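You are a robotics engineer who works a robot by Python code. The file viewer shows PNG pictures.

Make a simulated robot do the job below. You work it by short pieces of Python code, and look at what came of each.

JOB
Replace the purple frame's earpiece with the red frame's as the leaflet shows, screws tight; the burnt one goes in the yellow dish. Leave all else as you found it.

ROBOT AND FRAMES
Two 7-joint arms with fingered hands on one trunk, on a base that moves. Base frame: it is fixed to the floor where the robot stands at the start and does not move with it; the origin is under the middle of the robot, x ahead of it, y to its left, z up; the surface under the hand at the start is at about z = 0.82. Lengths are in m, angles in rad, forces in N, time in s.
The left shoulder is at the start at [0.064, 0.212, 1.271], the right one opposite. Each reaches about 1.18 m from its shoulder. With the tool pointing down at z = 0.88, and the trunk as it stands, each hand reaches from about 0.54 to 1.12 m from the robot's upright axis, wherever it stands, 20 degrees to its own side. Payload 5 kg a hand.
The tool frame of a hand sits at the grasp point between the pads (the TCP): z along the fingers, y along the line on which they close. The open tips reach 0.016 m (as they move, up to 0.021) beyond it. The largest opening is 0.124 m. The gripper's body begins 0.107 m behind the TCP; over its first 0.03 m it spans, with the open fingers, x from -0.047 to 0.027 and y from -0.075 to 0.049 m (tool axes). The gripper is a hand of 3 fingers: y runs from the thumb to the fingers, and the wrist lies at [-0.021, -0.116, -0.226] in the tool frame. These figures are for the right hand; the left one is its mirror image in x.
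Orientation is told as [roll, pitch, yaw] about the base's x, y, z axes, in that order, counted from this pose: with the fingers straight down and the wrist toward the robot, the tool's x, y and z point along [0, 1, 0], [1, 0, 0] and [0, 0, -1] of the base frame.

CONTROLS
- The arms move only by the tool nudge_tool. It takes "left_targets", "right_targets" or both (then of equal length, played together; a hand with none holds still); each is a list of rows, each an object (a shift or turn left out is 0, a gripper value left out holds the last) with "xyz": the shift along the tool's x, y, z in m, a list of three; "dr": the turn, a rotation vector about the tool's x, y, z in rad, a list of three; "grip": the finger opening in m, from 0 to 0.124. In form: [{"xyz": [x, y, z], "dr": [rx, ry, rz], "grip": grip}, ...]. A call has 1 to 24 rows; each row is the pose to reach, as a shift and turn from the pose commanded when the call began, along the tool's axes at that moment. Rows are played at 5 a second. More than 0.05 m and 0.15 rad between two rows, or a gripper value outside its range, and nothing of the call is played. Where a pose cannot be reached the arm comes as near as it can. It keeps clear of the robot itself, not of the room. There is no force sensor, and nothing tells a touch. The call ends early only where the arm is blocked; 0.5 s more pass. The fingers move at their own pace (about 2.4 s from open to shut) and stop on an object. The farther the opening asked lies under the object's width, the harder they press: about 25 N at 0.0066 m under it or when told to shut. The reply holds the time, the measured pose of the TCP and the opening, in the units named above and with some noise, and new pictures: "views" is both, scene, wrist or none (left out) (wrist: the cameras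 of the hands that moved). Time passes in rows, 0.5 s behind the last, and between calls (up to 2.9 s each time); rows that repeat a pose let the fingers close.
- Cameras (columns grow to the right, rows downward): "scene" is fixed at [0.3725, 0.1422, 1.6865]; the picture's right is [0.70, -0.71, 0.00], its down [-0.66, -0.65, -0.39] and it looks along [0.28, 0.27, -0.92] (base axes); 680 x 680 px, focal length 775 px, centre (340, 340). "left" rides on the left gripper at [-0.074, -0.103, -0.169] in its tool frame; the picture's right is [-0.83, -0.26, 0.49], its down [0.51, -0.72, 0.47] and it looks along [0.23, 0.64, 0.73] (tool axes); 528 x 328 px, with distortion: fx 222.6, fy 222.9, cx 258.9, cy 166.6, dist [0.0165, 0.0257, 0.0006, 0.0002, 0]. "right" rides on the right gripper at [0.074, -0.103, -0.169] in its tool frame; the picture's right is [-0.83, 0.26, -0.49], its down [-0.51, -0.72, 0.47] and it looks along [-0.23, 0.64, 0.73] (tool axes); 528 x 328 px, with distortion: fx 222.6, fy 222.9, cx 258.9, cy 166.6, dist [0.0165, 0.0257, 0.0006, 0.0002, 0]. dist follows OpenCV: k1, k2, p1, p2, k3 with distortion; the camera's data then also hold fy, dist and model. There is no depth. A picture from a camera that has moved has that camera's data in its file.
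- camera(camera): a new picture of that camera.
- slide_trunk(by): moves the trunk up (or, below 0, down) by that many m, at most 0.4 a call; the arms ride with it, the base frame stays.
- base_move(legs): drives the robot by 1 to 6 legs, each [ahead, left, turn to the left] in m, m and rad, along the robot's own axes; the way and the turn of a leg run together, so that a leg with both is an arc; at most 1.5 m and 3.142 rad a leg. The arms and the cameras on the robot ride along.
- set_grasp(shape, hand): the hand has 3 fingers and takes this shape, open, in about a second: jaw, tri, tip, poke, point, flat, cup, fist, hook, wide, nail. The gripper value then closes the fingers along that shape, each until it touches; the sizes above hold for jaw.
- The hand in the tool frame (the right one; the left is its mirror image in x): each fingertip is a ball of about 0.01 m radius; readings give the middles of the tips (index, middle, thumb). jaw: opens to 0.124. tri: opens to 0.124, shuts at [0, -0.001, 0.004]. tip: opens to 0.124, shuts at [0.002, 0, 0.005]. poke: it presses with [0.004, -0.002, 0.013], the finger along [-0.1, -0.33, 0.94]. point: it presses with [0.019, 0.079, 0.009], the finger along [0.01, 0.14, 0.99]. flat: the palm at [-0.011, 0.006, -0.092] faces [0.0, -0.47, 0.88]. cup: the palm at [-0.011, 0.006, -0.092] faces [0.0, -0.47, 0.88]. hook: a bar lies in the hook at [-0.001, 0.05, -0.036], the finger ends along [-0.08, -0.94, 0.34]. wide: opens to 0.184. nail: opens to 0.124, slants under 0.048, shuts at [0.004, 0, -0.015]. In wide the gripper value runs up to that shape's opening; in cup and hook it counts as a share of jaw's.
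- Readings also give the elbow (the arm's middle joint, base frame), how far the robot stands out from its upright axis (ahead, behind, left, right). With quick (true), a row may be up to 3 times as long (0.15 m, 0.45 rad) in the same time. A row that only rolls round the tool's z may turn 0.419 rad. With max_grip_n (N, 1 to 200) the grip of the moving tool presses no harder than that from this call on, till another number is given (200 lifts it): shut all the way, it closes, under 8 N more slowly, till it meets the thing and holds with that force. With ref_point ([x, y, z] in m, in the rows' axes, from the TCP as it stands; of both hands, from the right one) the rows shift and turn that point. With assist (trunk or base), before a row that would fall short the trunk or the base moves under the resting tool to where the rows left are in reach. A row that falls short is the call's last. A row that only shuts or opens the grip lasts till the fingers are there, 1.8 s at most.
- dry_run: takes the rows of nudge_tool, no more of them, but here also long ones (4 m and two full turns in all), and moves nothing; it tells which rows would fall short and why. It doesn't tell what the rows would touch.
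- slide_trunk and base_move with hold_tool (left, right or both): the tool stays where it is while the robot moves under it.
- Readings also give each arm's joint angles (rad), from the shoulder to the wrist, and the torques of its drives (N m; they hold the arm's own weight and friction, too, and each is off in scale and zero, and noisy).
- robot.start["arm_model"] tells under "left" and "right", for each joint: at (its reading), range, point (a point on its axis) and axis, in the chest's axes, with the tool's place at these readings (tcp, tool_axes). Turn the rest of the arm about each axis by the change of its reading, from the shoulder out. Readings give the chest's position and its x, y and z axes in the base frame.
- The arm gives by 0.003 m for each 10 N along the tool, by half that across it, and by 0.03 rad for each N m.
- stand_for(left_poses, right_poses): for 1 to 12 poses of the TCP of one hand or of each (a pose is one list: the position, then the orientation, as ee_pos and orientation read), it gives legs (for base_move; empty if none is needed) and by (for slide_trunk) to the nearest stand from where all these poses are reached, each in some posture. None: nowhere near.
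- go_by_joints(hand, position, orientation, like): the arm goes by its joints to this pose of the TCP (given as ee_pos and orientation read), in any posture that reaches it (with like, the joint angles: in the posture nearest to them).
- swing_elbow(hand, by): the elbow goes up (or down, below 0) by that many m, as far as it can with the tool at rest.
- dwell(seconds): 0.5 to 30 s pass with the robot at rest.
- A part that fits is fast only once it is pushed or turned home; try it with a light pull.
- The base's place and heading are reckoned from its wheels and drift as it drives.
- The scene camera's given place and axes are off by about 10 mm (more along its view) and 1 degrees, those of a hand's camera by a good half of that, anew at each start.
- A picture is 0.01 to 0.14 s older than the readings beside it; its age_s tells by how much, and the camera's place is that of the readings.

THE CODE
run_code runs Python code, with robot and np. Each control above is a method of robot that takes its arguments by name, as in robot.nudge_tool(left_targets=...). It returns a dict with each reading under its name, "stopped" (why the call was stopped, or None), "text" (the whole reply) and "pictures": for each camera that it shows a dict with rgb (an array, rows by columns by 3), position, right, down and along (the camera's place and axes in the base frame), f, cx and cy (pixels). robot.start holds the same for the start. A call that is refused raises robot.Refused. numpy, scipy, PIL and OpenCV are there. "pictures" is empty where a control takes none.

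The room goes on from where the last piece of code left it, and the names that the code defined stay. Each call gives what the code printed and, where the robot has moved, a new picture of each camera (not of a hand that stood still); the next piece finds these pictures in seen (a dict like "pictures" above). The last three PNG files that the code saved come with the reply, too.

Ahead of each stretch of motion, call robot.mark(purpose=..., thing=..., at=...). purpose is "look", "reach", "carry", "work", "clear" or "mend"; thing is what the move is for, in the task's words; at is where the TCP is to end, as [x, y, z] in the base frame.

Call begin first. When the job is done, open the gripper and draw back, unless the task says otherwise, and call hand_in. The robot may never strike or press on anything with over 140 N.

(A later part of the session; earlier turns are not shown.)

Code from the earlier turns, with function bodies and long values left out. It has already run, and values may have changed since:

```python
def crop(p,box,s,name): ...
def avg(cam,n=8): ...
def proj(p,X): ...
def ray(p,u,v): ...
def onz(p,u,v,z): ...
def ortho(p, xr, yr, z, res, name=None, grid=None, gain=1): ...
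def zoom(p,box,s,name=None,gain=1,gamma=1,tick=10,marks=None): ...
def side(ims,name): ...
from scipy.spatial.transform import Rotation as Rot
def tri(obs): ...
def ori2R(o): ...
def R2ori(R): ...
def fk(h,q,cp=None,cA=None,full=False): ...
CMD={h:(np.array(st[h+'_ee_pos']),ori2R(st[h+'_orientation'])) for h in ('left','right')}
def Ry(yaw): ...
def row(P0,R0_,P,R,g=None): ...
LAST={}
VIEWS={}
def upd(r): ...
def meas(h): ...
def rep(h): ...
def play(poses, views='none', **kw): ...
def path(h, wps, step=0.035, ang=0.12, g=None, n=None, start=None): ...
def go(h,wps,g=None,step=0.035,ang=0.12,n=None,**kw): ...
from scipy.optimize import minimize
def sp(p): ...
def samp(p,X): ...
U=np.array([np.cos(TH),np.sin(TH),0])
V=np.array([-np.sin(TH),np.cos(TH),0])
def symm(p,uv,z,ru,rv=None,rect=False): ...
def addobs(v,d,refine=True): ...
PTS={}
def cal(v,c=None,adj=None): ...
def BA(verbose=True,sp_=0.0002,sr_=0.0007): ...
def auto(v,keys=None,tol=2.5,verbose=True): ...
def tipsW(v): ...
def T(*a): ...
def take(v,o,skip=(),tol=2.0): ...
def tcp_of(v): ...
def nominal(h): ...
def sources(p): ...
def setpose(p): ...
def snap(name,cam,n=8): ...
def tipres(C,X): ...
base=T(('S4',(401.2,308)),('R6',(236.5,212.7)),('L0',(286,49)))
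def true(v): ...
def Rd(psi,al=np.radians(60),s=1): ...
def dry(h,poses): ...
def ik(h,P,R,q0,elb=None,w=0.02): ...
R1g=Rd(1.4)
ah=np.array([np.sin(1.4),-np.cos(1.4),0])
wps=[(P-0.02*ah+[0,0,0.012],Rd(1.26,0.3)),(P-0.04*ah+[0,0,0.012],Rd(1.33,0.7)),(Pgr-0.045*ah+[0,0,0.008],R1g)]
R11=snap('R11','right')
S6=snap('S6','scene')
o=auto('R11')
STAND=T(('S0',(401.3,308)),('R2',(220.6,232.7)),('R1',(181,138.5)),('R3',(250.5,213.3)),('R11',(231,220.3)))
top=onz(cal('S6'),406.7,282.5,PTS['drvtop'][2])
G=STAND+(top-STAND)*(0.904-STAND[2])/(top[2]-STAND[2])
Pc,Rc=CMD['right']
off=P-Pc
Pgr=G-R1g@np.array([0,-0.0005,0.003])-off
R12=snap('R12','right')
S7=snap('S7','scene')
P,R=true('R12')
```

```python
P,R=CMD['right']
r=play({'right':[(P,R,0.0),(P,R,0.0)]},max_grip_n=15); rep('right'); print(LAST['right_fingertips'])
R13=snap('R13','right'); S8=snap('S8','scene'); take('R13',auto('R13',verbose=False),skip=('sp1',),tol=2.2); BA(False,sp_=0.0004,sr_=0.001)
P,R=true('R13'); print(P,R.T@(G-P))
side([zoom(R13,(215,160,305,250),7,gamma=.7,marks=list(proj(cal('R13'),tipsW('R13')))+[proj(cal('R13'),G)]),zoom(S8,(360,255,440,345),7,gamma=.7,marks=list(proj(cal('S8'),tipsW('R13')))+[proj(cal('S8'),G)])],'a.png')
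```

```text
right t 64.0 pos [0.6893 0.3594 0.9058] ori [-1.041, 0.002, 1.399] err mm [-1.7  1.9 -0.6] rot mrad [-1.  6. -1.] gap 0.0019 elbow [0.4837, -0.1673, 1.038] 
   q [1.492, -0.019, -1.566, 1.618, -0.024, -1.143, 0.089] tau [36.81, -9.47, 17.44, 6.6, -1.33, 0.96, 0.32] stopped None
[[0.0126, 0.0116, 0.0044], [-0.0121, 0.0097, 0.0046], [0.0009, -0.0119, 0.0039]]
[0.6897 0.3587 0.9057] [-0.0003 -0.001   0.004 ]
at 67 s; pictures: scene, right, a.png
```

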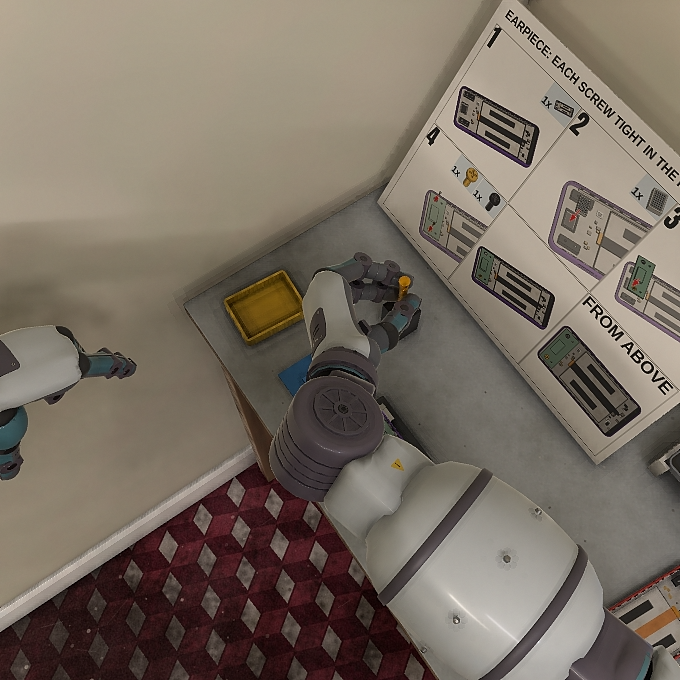

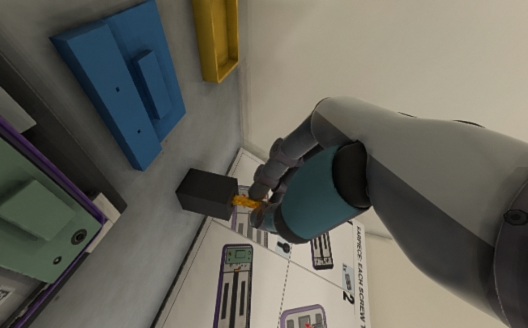

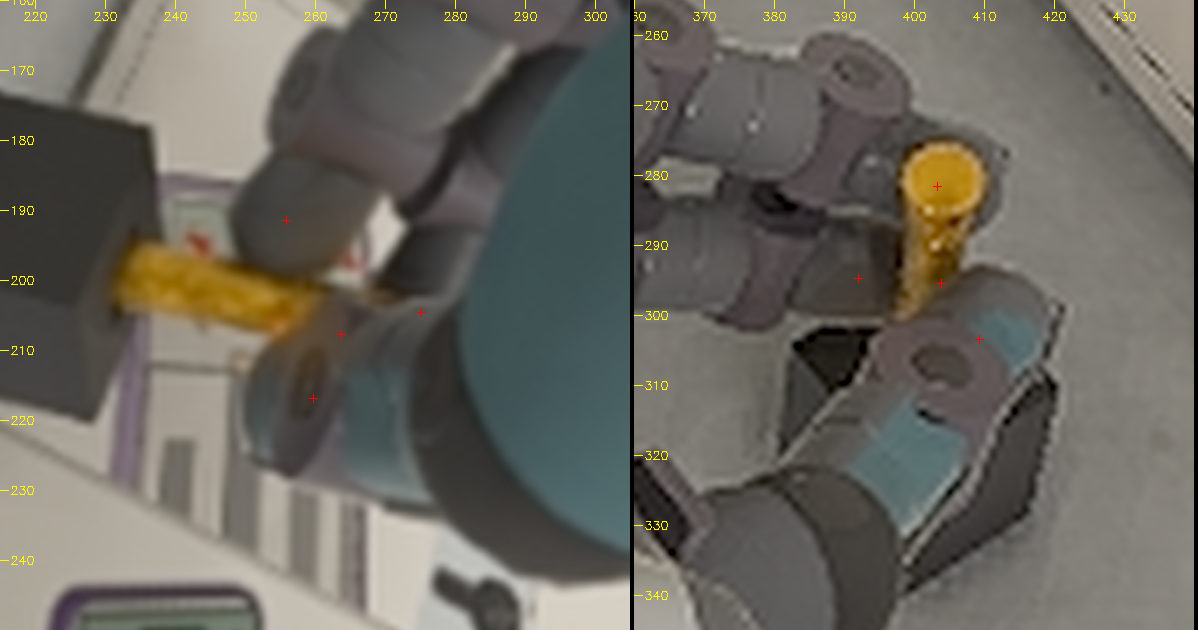

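```python
P,R=CMD['right']
robot.mark(purpose='carry',thing='screwdriver',at=(P+[0,0,0.07]).tolist())
go('right',[(P+[0,0,0.03],R)],step=0.008); print(LAST['right_fingertips'])
R14=snap('R14','right'); S9=snap('S9','scene'); take('R14',auto('R14',verbose=False),skip=('sp1',),tol=2.2); BA(False,sp_=0.0004,sr_=0.001)
side([zoom(R14,(185,160,305,250),6,gamma=.7,marks=list(proj(cal('R14'),tipsW('R14')))),zoom(S9,(360,245,440,335),6,gamma=.7,marks=list(proj(cal('S9'),tipsW('R14'))))],'a.png')
```

```text
right t 68.1 pos [0.6892 0.358  0.9356] ori [-1.04, -0.001, 1.399] err mm [-1.8  0.5 -0.8] rot mrad [ 2.  7. -1.] gap 0.0026 elbow [0.4887, -0.1683, 1.0548] 
   q [1.525, -0.019, -1.543, 1.649, 0.021, -1.173, 0.07] tau [39.02, -7.84, 18.93, 6.14, -1.36, 0.79, 0.03] stopped None
[[0.0119, 0.0122, 0.0054], [-0.012, 0.0093, 0.0051], [-0.0002, -0.0117, 0.0037]]
at 71 s; pictures: scene, right, a.png
```

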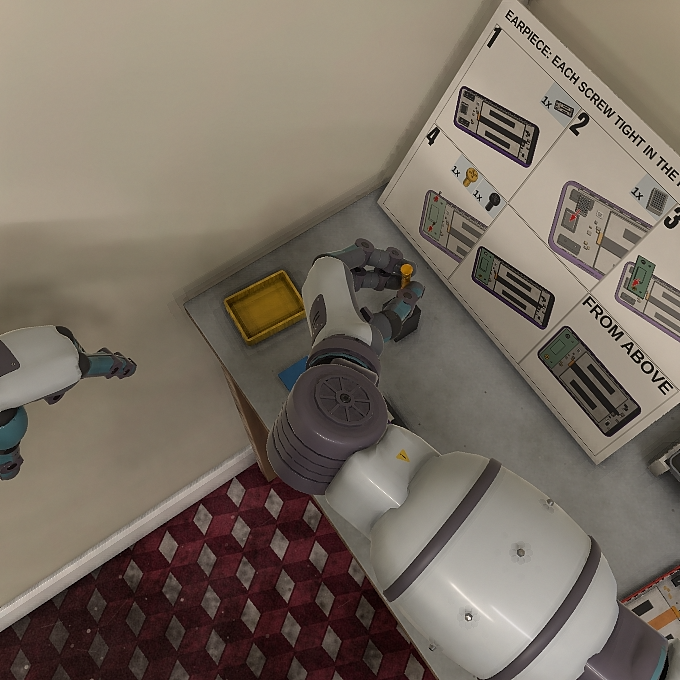

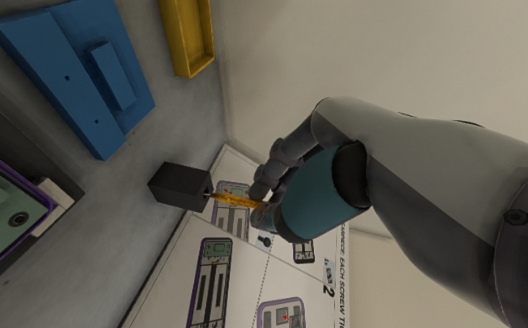

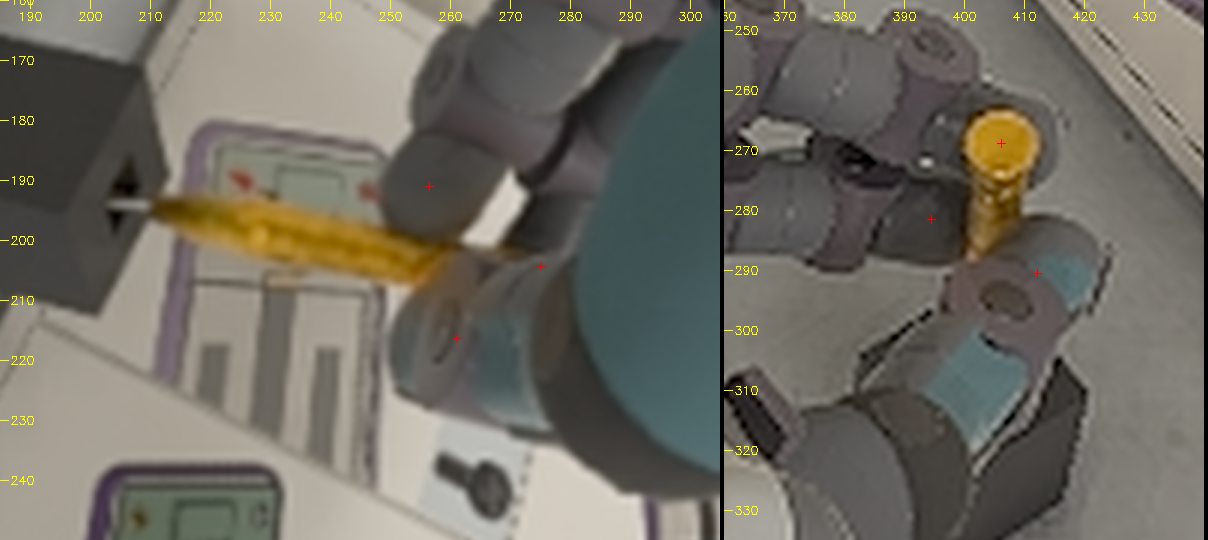

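```python
def spheres(h,P,R):
    s=1 if h=='right' else -1
    L=np.array([[0,0.025,0,.016],[0,-0.025,0,.016],[0,0.05,-0.05,.025],[-0.005,0,-0.11,.045],[0,-0.045,-0.08,.03],[-0.01,-0.05,-0.16,.05],[-0.021,-0.116,-0.226,.068],[0.074,-0.103,-0.169,.025],[0.04,-0.095,-0.18,.02]]); L[:,0]*=s
    return np.c_[P+L[:,:3]@R.T,L[:,3]]
def armsph(h,q):
    P,R,pts,_=fk(h,q,full=True); e,w,s=pts[3],pts[5],pts[1]
    return np.vstack([spheres(h,P,R)]+[np.r_[w+(e-w)*t,0.06+0.03*t] for t in(.25,.5,.75,1)]+[np.r_[s+(e-s)*.5,.08]])
WN=np.array([-0.187,-0.982,0]); WP=np.array([0.535,0.571,0])
LN=np.array([-0.984*0.906,0.177*0.906,0.423]); LP=np.array([0.7292,0.0812,0.82])
def clear(S):
    c,r=S[:,:3],S[:,3]
    wall=((c-WP)@WN-r).min()
    ut=(c-np.array([0.535,0.571,0]))@U
    tab=np.where(ut>0,c[:,2]-0.845,np.where(c[:,2]>0.845,np.hypot(ut,c[:,2]-0.845),-ut))-r
    vl=(c-LP)@V; dl=(c-LP)@LN; leaf=np.where(vl>0,dl,np.hypot(np.maximum(dl,0),vl))-r
    return wall,tab.min(),leaf.min()
def dist(A,B): return (np.linalg.norm(A[:,None,:3]-B[None,:,:3],axis=2)-A[:,None,3]-B[None,:,3]).min()
SW=[]
for k,ps in (('brass',(0.7,3.4)),('black',(0.7,3.3)),('hole1',(1.4,2.6)),('hole2',(1.4,2.6))):
    for p in np.linspace(*ps,10):
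        for dz in (0.078,0.1): SW.append(spheres('right',PTS[k]+[0,0,dz],Rd(p)))
SW=np.vstack(SW)
def vcam(h,P,R):
    m,A=nominal(h); p=dict(VIEWS['L0' if h=='left' else 'R0']); p['position']=P+R@m; p['right'],p['down'],p['along']=(R@A).T; return cal(p)
TG=np.array([PTS[k]+[0,0,dz] for k in('brass','black','hole1','hole2') for dz in(0,0.025)])
qL=np.array(LAST['left_joint angles'])
def cost(x,det=False):
    P=x[:3]; R=ori2R(x[3:]); S=spheres('left',P,R); q=vcam('left',P,R); uv=proj(q,TG)
    w,t,l=clear(S); d=dist(S,SW); dd=np.linalg.norm(TG[:4]-q['position'],axis=1).mean()
    st_=dist(S,np.array([[0.693,0.358,0.86,0.035]]))
    pen=sum(max(0,a-b) for a,b in((0.035,w),(0.025,t),(0.04,l),(0.035,d),(0.03,st_)))*20
    pen+=(np.maximum(0,15-uv[:,1])+np.maximum(0,uv[:,0]-510)+np.maximum(0,285-uv[:,0])+np.maximum(0,uv[:,1]-310)).sum()*0.002
    pen+=10*(((TG-q['position'])@q['along'])<0.03).sum()
    if det: return dict(wall=w,tab=t,leaf=l,sweep=d,dist=dd,cam=q['position'],uv=uv[::2].round())
    return dd+pen+0.012*np.linalg.norm(x[3:])
res=[]
rng=np.random.default_rng(0)
for i in range(14):
    x0=np.r_[rng.uniform([0.4,0.42,0.8],[0.62,0.5,0.95]),rng.uniform([-0.6,-1.2,-0.5],[0.6,0,0.5])]
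    s=minimize(cost,x0,method='Powell',options=dict(maxfev=2500,xtol=1e-3,ftol=1e-4)); s=minimize(cost,s.x,method='Nelder-Mead',options=dict(maxfev=1500)); res.append((s.fun,s.x))
res.sort(key=lambda a:a[0])
for f,x in res[:6]:
    q,e=ik('left',x[:3],ori2R(x[3:]),qL); print(round(f,3),x,cost(x,True),'\n   ik',q,round(e,4),clear(armsph('left',q)),fk('left',q,full=True)[2][3])
```

```text
0.209 [ 0.4668  0.4355  0.8227  1.4254 -1.683  -0.534 ] {'wall': np.float64(0.12884399755626802), 'tab': np.float64(0.025000537308814887), 'leaf': np.float64(0.23122731499769086), 'sweep': np.float64(0.0353147473898162), 'dist': np.float64(0.18220575193864483), 'cam': array([0.4278, 0.2565, 0.7317]), 'uv': array([[415.,  47.],
       [510.,  33.],
       [398., 148.],
       [436., 143.]])} 
   ik [ 0.0788 -0.3066  0.4098  1.8043  0.3538  0.9883 -0.4695] 0.0006 (np.float64(0.12882442801711158), np.float64(0.02501023971617218), np.float64(0.2312727691616199)) [-0.0617  0.0801  0.8274]
0.227 [ 0.4579  0.4038  0.8062  1.1529 -1.3357 -0.058 ] {'wall': np.float64(0.16189117659405056), 'tab': np.float64(0.02500039879654726), 'leaf': np.float64(0.22285658035498035), 'sweep': np.float64(0.035476345889543376), 'dist': np.float64(0.20608057184196768), 'cam': array([0.4235, 0.2253, 0.7123]), 'uv': array([[316.,  53.],
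       [370.,  23.],
       [340., 120.],
       [365., 106.]])} 
   ik [ 0.0387 -0.4014  0.3633  1.8686  0.3524  0.889  -0.9014] 0.0006 (np.float64(0.16186713301836536), np.float64(0.02502394767889768), np.float64(0.22290056644258693)) [-0.0731  0.0357  0.8465]
0.231 [ 0.4511  0.3999  0.8113  1.3377 -1.3114 -0.1894] {'wall': np.float64(0.1676948895474738), 'tab': np.float64(0.025047681601806468), 'leaf': np.float64(0.22163862329201364), 'sweep': np.float64(0.03500409879574104), 'dist': np.float64(0.2083456966207715), 'cam': array([0.4233, 0.2246, 0.7095]), 'uv': array([[315.,  54.],
       [368.,  21.],
       [344., 119.],
       [368., 103.]])} 
   ik [ 0.0348 -0.4014  0.3491  1.8643  0.3531  0.9347 -0.9716] 0.0006 (np.float64(0.1676728637302708), np.float64(0.025080779871762757), np.float64(0.22168229295348676)) [-0.0746  0.0352  0.8472]
0.231 [ 0.469   0.4446  0.834   0.7209 -1.6497 -0.0725] {'wall': np.float64(0.12026378134996081), 'tab': np.float64(0.02500258999410168), 'leaf': np.float64(0.2678351529999789), 'sweep': np.float64(0.0350032115795363), 'dist': np.float64(0.20964342577950715), 'cam': array([0.3885, 0.287 , 0.7314]), 'uv': array([[447.,  73.],
       [510.,  79.],
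       [408., 166.],
       [436., 166.]])} 
   ik [-0.0177 -0.1138  0.3467  1.826   0.3495  0.9501 -0.3205] 0.0006 (np.float64(0.1202541409308374), np.float64(0.02500837516982809), np.float64(0.2678513141131578)) [-0.1101  0.1687  0.8265]
0.241 [ 0.4642  0.4303  0.7889  0.4855 -1.6827  0.4164] {'wall': np.float64(0.13381142757358516), 'tab': np.float64(0.02500494902323292), 'leaf': np.float64(0.20919529193976882), 'sweep': np.float64(0.06846399926797656), 'dist': np.float64(0.21918443135043492), 'cam': array([0.4286, 0.2608, 0.6801]), 'uv': array([[365.,  34.],
       [433.,  23.],
       [368., 121.],
       [399., 116.]])} 
   ik [ 0.102  -0.2534  0.4005  1.6582  0.3087  1.1547 -0.4692] 0.0006 (np.float64(0.1337997614918391), np.float64(0.025035243628784162), np.float64(0.20924431850349587)) [-0.0532  0.1045  0.8187]
0.255 [ 0.4527  0.4174  0.7956  0.8591 -1.0057 -0.0259] {'wall': np.float64(0.14807523452920412), 'tab': np.float64(0.025039822591204984), 'leaf': np.float64(0.2710061248511526), 'sweep': np.float64(0.03500534735375652), 'dist': np.float64(0.23885876833907438), 'cam': array([0.3512, 0.2479, 0.7425]), 'uv': array([[309.,  39.],
       [340.,  24.],
       [313., 105.],
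       [327.,  95.]])} 
   ik [-0.0952 -0.3638  0.397   2.0945  0.2793  0.3504 -0.8106] 0.0005 (np.float64(0.1480550538696424), np.float64(0.025043690610849594), np.float64(0.27101533899470265)) [-0.1324  0.0536  0.8631]
at 71 s; pictures: none, as the robot has not moved
```

```python
def cost2(x):
    q=vcam('left',x[:3],ori2R(x[3:])); return cost(x)+20*max(0,0.895-q['position'][2])+20*max(0,q['position'][0]-0.62)
res=[]
for i in range(24):
    x0=np.r_[rng.uniform([0.4,0.42,0.75],[0.65,0.5,0.95]),rng.uniform([-1.2,-1.2,-0.5],[0.6,0,0.5])]
    s=minimize(cost2,x0,method='Powell',options=dict(maxfev=1500,xtol=1e-3,ftol=1e-4)); s=minimize(cost2,s.x,method='Nelder-Mead',options=dict(maxfev=1200)); res.append((s.fun,s.x))
res.sort(key=lambda a:a[0])
for f,x in res[:8]:
    q,e=ik('left',x[:3],ori2R(x[3:]),qL); c=cost(x,True); S=armsph('left',q)
    print(round(f,3),x,{k:np.round(v,3).tolist() for k,v in c.items()},'\n   ik',q,round(e,4),np.round(clear(S),3),round(dist(S,SW),3),fk('left',q,full=True)[2][3])
```

```text
0.263 [ 0.6988  0.367   0.95    0.4232  0.4678 -0.8451] {'wall': 0.14, 'tab': 0.078, 'leaf': 0.076, 'sweep': 0.045, 'dist': 0.251, 'cam': [0.578, 0.302, 1.102], 'uv': [[500.0, 114.0], [420.0, 113.0], [448.0, 185.0], [411.0, 178.0]]} 
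   ik [ 0.9782  0.6097 -0.2586  1.9068  0.5973 -1.8724 -0.6874] 0.0004 [0.046 0.078 0.076] -0.06 [0.302  0.4772 0.9516]
0.271 [ 0.6205  0.4289  0.9799  0.7089  1.0253 -0.211 ] {'wall': 0.107, 'tab': 0.087, 'leaf': 0.129, 'sweep': 0.035, 'dist': 0.256, 'cam': [0.603, 0.267, 1.104], 'uv': [[401.0, 35.0], [352.0, 15.0], [346.0, 90.0], [323.0, 81.0]]} 
   ik [ 1.7595  0.9507 -1.4598  1.7767  1.0735 -2.0071 -0.0025] 0.0013 [-0.066  0.087  0.129] 0.035 [0.3632 0.5794 1.2035]
0.308 [ 0.4586  0.4952  0.8132  0.097  -0.5591 -0.0484] {'wall': 0.052, 'tab': 0.025, 'leaf': 0.275, 'sweep': 0.035, 'dist': 0.301, 'cam': [0.289, 0.416, 0.895], 'uv': [[411.0, 40.0], [394.0, 42.0], [349.0, 94.0], [346.0, 90.0]]} 
   ik [-0.2707  0.3922  0.5649  2.2199  0.8941 -0.5016 -0.3604] 0.0003 [0.052 0.025 0.275] 0.035 [-0.1917  0.4114  0.9187]
0.309 [ 0.3861  0.2515  0.7288 -0.6881 -0.0677  0.9211] {'wall': 0.26, 'tab': 0.064, 'leaf': 0.269, 'sweep': 0.035, 'dist': 0.296, 'cam': [0.281, 0.195, 0.895], 'uv': [[322.0, 45.0], [346.0, 41.0], [285.0, 41.0], [299.0, 39.0]]} 
   ik [-0.2959 -0.4014  0.3268  2.3809  0.2784 -0.6614  0.4607] 0.0006 [0.26  0.064 0.269] 0.035 [-0.2045  0.0345  0.9152]
0.31 [ 0.4313  0.463   0.8122 -0.2872 -0.6551  0.4314] {'wall': 0.083, 'tab': 0.051, 'leaf': 0.299, 'sweep': 0.035, 'dist': 0.3, 'cam': [0.272, 0.365, 0.895], 'uv': [[441.0, 108.0], [435.0, 101.0], [369.0, 135.0], [372.0, 129.0]]} 
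   ik [-0.2451  0.0802  0.5884  2.2732  0.8686 -0.4231 -0.2327] 0.0003 [0.083 0.051 0.299] 0.035 [-0.2081  0.269   0.8808]
0.311 [ 0.452   0.4535  0.8042 -0.1375 -0.5872  0.0483] {'wall': 0.064, 'tab': 0.025, 'leaf': 0.272, 'sweep': 0.035, 'dist': 0.304, 'cam': [0.278, 0.397, 0.895], 'uv': [[376.0, 92.0], [366.0, 88.0], [322.0, 125.0], [320.0, 121.0]]} 
   ik [-0.2472  0.3015  0.5668  2.2077  1.1485 -0.5453 -0.4967] 0.0004 [0.064 0.025 0.272] 0.035 [-0.1936  0.3713  0.9   ]
0.314 [ 0.4759  0.5073  0.8864  0.1866 -0.9462 -0.0867] {'wall': 0.052, 'tab': 0.049, 'leaf': 0.302, 'sweep': 0.039, 'dist': 0.302, 'cam': [0.29, 0.422, 0.895], 'uv': [[510.0, 106.0], [482.0, 109.0], [429.0, 163.0], [423.0, 159.0]]} 
   ik [-0.3928  0.5083  0.506   2.1946  0.7372  0.0681 -0.1445] 0.0005 [0.052 0.049 0.302] 0.039 [-0.2136  0.4589  0.9689]
0.32 [ 0.4117  0.4463  0.7733 -0.1898 -0.2921  0.0363] {'wall': 0.055, 'tab': 0.044, 'leaf': 0.288, 'sweep': 0.035, 'dist': 0.316, 'cam': [0.27, 0.402, 0.914], 'uv': [[346.0, 47.0], [336.0, 40.0], [292.0, 78.0], [291.0, 72.0]]} 
   ik [-0.2686  0.3694  0.5812  2.2343  1.004  -0.8195 -0.2361] 0.0002 [0.055 0.044 0.288] 0.035 [-0.194   0.402   0.9151]
at 71 s; pictures: none, as the robot has not moved
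```

```python
for x in ([0.475,0.505,0.89,0.1,-0.8,-0.05],[0.485,0.51,0.90,0.05,-0.75,0.0],[0.49,0.505,0.91,0.0,-0.8,0.05],[0.49,0.51,0.90,0.15,-0.85,-0.05]):
    x=np.array(x); q,e=ik('left',x[:3],ori2R(x[3:]),qL); c=cost(x,True); S=armsph('left',q)
    print(x,{k:np.round(v,3).tolist() for k,v in c.items()},'\n   ik',q,round(e,4),np.round(clear(S),3),round(dist(S,SW),3),fk('left',q,full=True)[2][3])
    print(dry('left',[(p[0],p[1]) for p in path('left',[(x[:3],ori2R(x[3:]))])]))
```

```text
[ 0.475  0.505  0.89   0.1   -0.8   -0.05 ] {'wall': 0.043, 'tab': 0.054, 'leaf': 0.3, 'sweep': 0.029, 'dist': 0.311, 'cam': [0.291, 0.426, 0.93], 'uv': [[490.0, 117.0], [462.0, 114.0], [413.0, 164.0], [407.0, 158.0]]} 
   ik [-0.375   0.512   0.5786  2.2462  0.9431 -0.1819 -0.2678] 0.0005 [0.043 0.054 0.3  ] 0.029 [-0.2077  0.4623  0.9664]
every row is in reach
[ 0.485  0.51   0.9    0.05  -0.75   0.   ] {'wall': 0.037, 'tab': 0.052, 'leaf': 0.295, 'sweep': 0.024, 'dist': 0.307, 'cam': [0.304, 0.43, 0.952], 'uv': [[517.0, 129.0], [482.0, 121.0], [427.0, 172.0], [419.0, 164.0]]} 
   ik [-0.2424  0.4101  0.6428  2.2612  1.0226 -0.4191 -0.365 ] 0.0004 [0.037 0.052 0.295] 0.024 [-0.18    0.4213  0.9162]
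every row is in reach
[ 0.49   0.505  0.91   0.    -0.8    0.05 ] {'wall': 0.042, 'tab': 0.053, 'leaf': 0.295, 'sweep': 0.016, 'dist': 0.303, 'cam': [0.308, 0.424, 0.956], 'uv': [[535.0, 155.0], [496.0, 144.0], [436.0, 194.0], [428.0, 184.0]]} 
   ik [-0.2348  0.3966  0.6329  2.2661  1.0258 -0.3744 -0.3441] 0.0004 [0.042 0.053 0.295] 0.016 [-0.1789  0.4152  0.9119]
every row is in reach
[ 0.49  0.51  0.9   0.15 -0.85 -0.05] {'wall': 0.046, 'tab': 0.046, 'leaf': 0.293, 'sweep': 0.017, 'dist': 0.295, 'cam': [0.307, 0.423, 0.928], 'uv': [[539.0, 114.0], [499.0, 112.0], [441.0, 169.0], [432.0, 162.0]]} 
   ik [-0.3049  0.4614  0.5707  2.2415  0.8785 -0.1874 -0.2773] 0.0004 [0.046 0.046 0.293] 0.017 [-0.1937  0.4412  0.9389]
every row is in reach
at 73 s; pictures: scene
```

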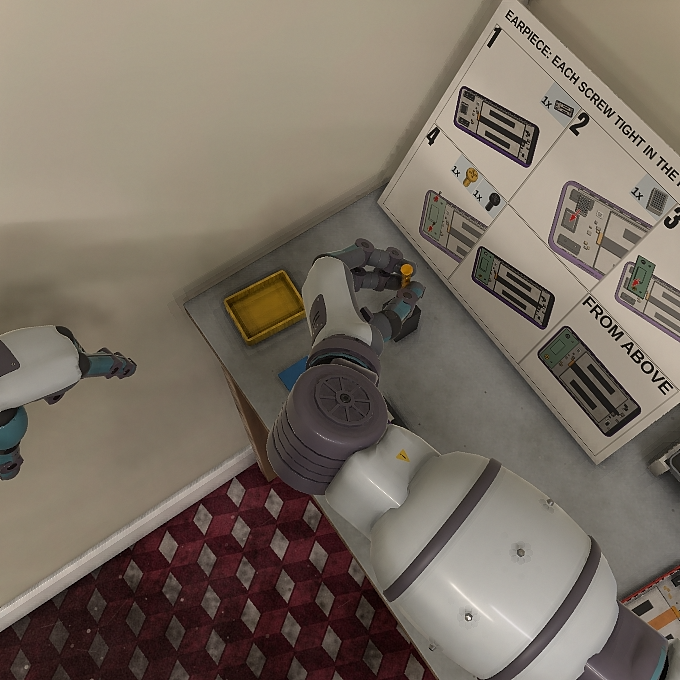

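```python
P,R=CMD['right']
LW=(np.array([0.475,0.50,0.877]),ori2R([0.1,-0.75,-0.05]))
robot.mark(purpose='carry',thing='screwdriver',at=(P+[0,0,0.035]).tolist())
rl=path('left',[LW],g=0.03); rr=path('right',[(P+[0,0,0.035],R)],n=len(rl))
r=play({'left':rl,'right':rr}); rep('right'); rep('left'); print(LAST['right_fingertips'],LAST['left_fingertips'])
R15=snap('R15','right'); S10=snap('S10','scene'); L7=snap('L7','left')
take('R15',auto('R15',verbose=False),skip=('sp1',),tol=2.2); o=auto('L7')
zoom(R15,(165,160,285,230),9,'a.png',gamma=.7)
zoom(L7,(330,40,528,220),6,'b.png',gamma=.7,marks=[a for a,b in o.values()])
```

```text
right t 75.7 pos [0.6903 0.3586 0.9719] ori [-1.042, 0.001, 1.398] err mm [-0.7  1.1  0.5] rot mrad [-0.  5. -2.] gap 0.0003 elbow [0.4944, -0.166, 1.0676] 
   q [1.557, -0.023, -1.51, 1.677, 0.065, -1.208, 0.037] tau [38.23, -8.09, 17.88, 5.75, -1.35, 0.77, 0.36] stopped None
left t 75.7 pos [0.4731 0.5001 0.8764] ori [0.103, -0.749, -0.048] err mm [-1.9  0.1 -0.6] rot mrad [2. 1. 4.] gap 0.0345 elbow [-0.1948, 0.4157, 0.9234] 
   q [-0.288, 0.398, 0.602, 2.255, 1.042, -0.349, -0.452] tau [-5.48, 15.22, 9.54, 14.43, 0.46, 1.87, -0.02] stopped None
[[0.0122, 0.0067, 0.0044], [-0.0134, 0.0022, 0.0039], [0.0015, -0.0014, 0.0008]] [[-0.004, 0.0239, -0.0154], [0.0128, -0.0035, -0.0569], [-0.0023, -0.0295, -0.0157]]
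{'brass': ([469.4, 104.7], [-0.01, -0.33]), 'black': ([445.1, 102.1], [-0.62, -0.25]), 'pinb': ([484.3, 97.1], [0.41, -0.31]), 'pink': ([456.3, 95.8], [0.37, -0.44]), 'hole1': ([398.1, 151.5], [0.62, -0.38]), 'hole2': ([392.3, 145.7], [0.34, -0.27]), 'sp1': ([458.6, 103.9], [0.02, -0.14]), 'sp2': ([440.2, 95.2], [-0.18, -0.42]), 'sp3': ([499.2, 74.9], [0.27, -0.22]), 'sp4': ([384.8, 182.4], [0.4, 0.16]), 'sp5': ([370.6, 155.4], [-0.18, 3.29]), 'sp6': ([347.6, 195.3], [0.6, 0.71])}
at 76 s; pictures: scene, right, left, a.png, b.png
```

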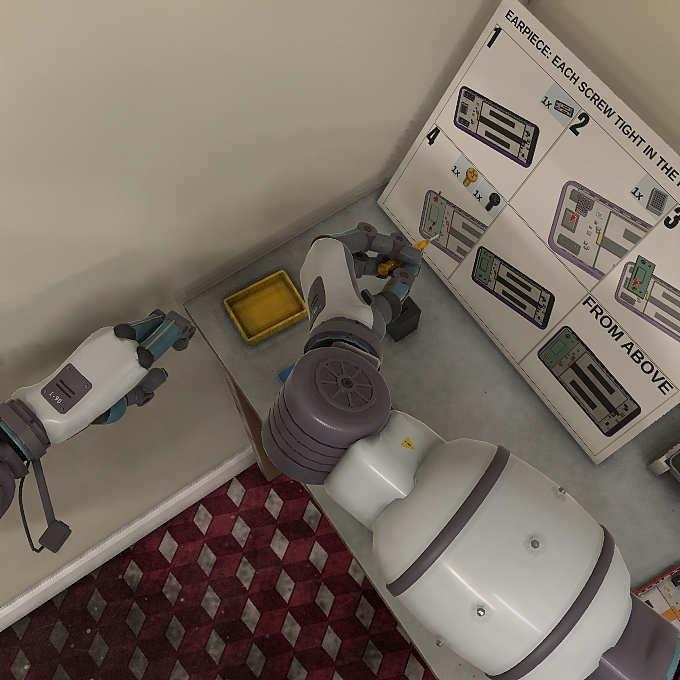

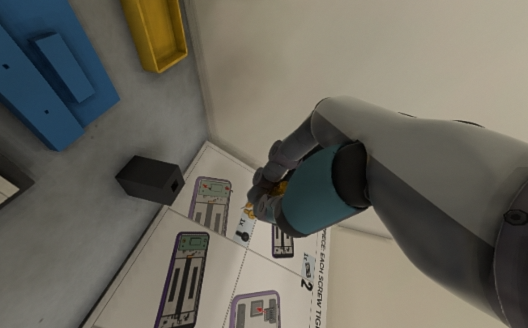

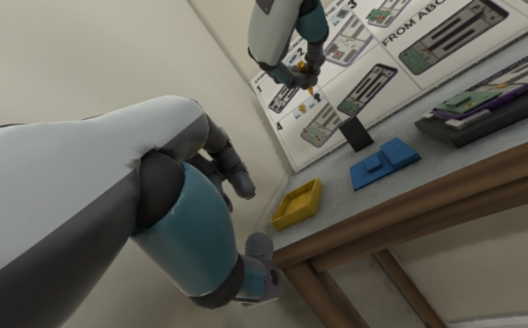

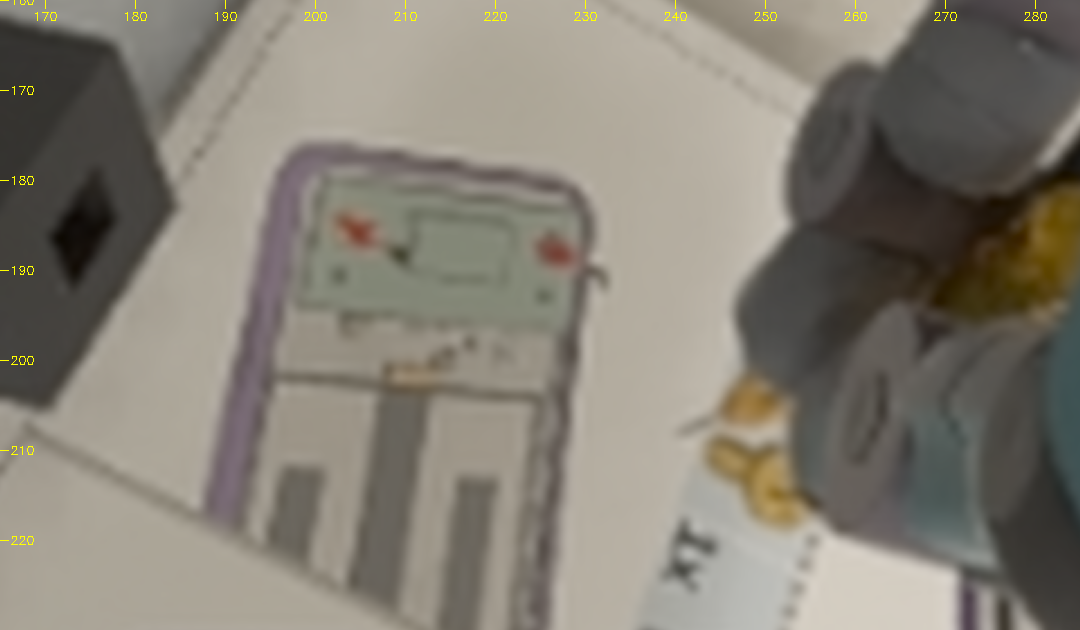

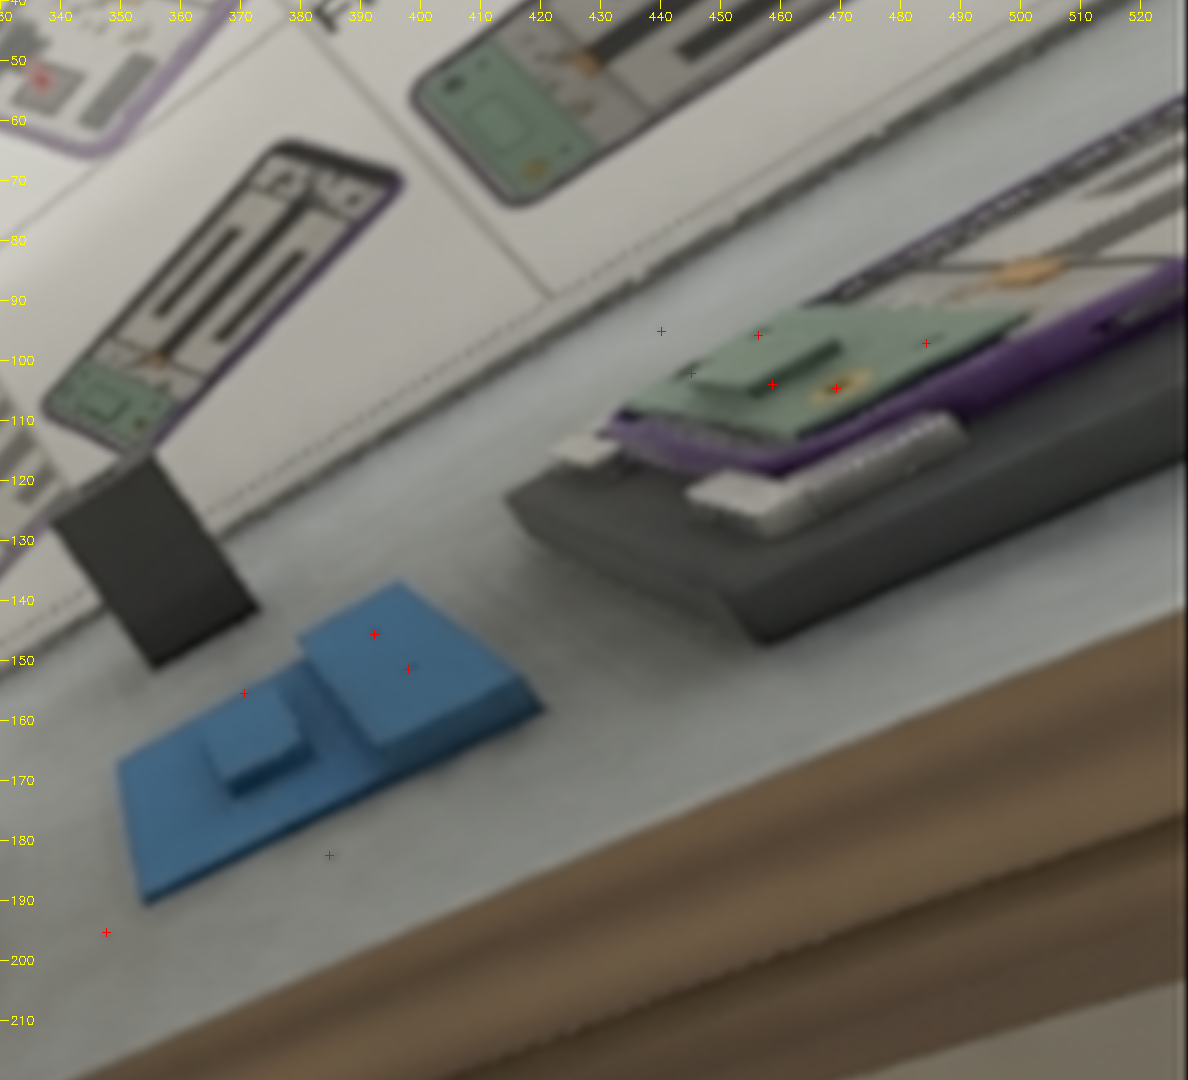

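```python
take('L7',o,skip=('sp1','sp2','sp3','sp5','sp6','sp4','black','pink'))
BA(False,sp_=0.0004,sr_=0.001)
S11=snap('S11','scene'); R16=snap('R16','right'); L8=snap('L8','left')
side([zoom(S10,(350,210,460,320),6,gamma=.7,marks=proj(cal('S10'),tipsW('R15'))),zoom(S11,(350,210,460,320),6,gamma=.7)],'a.png')
side([zoom(L7,(255,25,345,115),7,gamma=.7,marks=proj(cal('L7'),tipsW('R15'))),zoom(L8,(255,25,345,115),7,gamma=.7)],'b.png')
side([zoom(R15,(225,160,305,240),8,gamma=.7),zoom(R16,(225,160,305,240),8,gamma=.7)],'c.png')
```

```text
at 76 s; pictures: a.png, b.png, c.png
```

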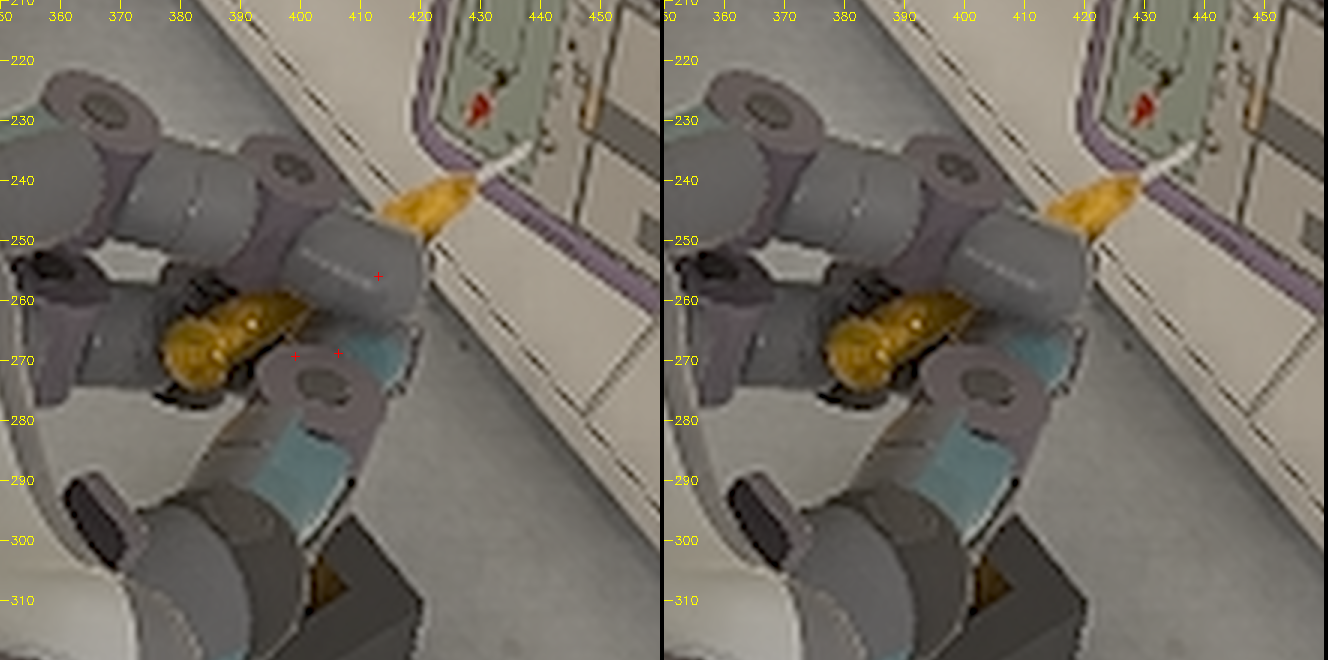

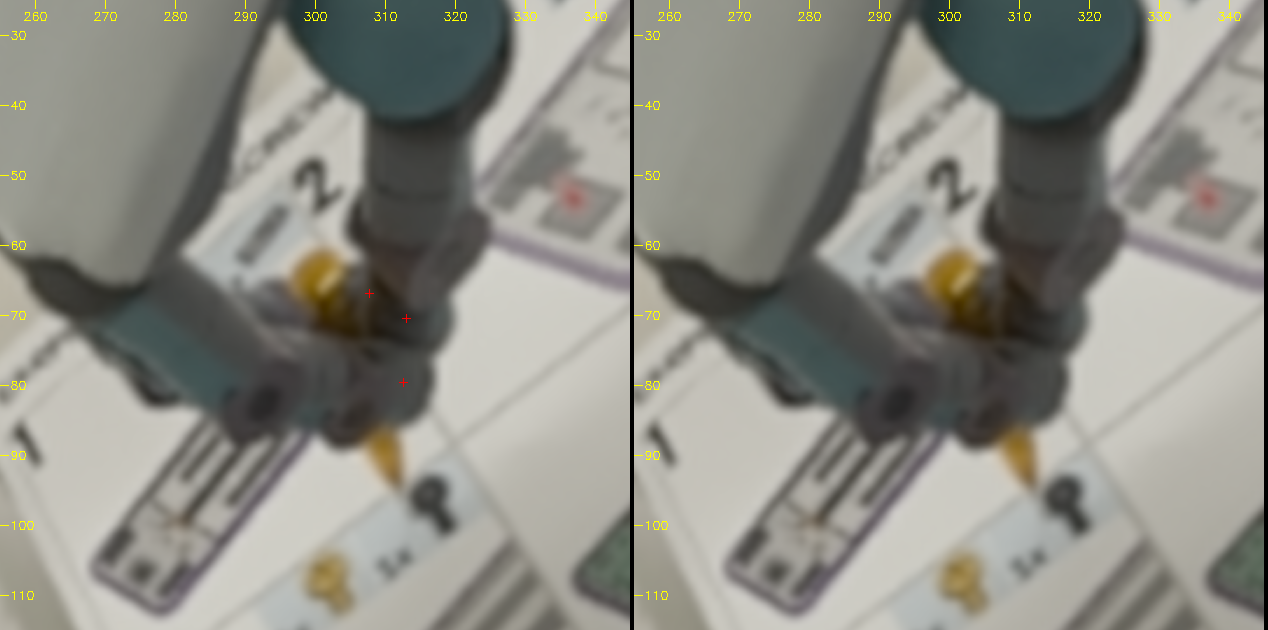

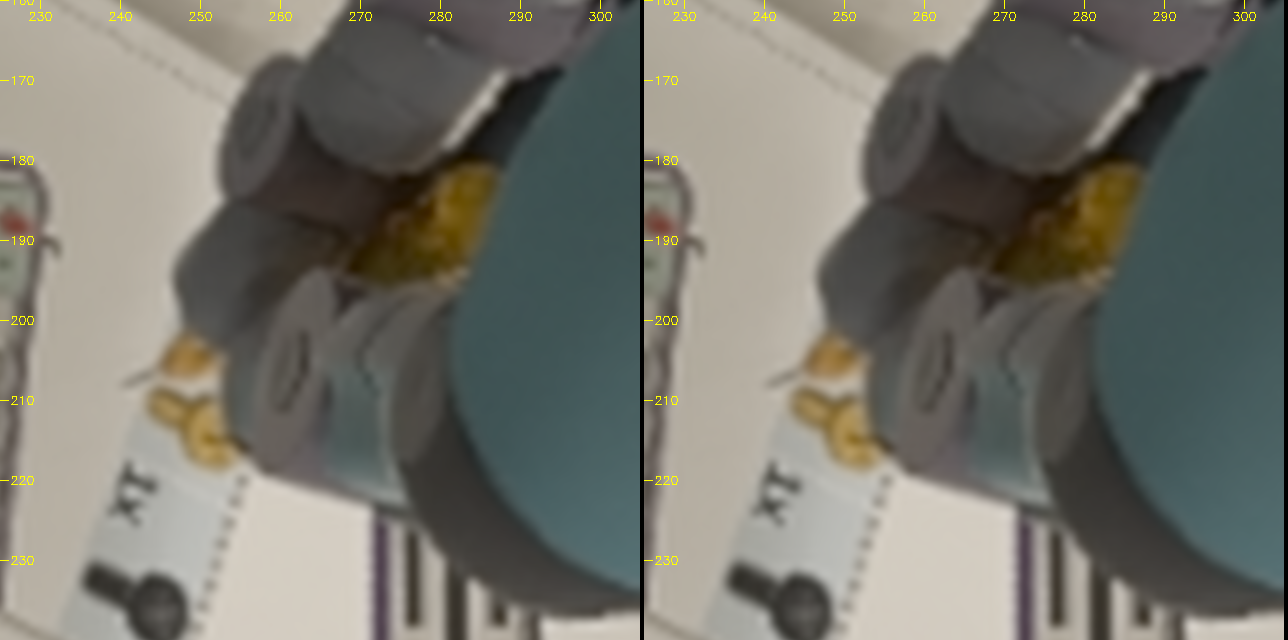

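```python
cap=T(('S10',(382.3,269)),('L7',(300.3,64.5)),('R15',(286,187.5)))
tip=T(('S10',(438.5,233.7)),('R15',(240.3,208.3)))
he=T(('S10',(429.5,239.8)),('R15',(245,205.8)),('L7',(312.3,94.7)))
P,R=true('R15')
for X in (cap,he,tip): print(R.T@(X-P))
d=R.T@(tip-cap); print(np.linalg.norm(d),d/np.linalg.norm(d))
print(VIEWS['R15']['tips'])
```

```text
[0.6654 0.3708 0.9869] [[-0.5, -0.7], [0.4, -0.4], [-0.4, -0.2]]
[0.7641 0.3743 0.9322] [[-0.5, -0.3], [-0.2, 0.5]]
[0.7467 0.3734 0.9412] [[-0.5, -0.3], [0.3, 0.3], [0.3, 0.2]]
[-0.0002  0.0074 -0.0303]
[-0.0009  0.0239  0.0616]
[-0.0016  0.0278  0.0808]
0.11290653736305398 [-0.0127  0.1805  0.9835]
[[0.0122, 0.0067, 0.0044], [-0.0134, 0.0022, 0.0039], [0.0015, -0.0014, 0.0008]]
at 76 s; pictures: none, as the robot has not moved
```

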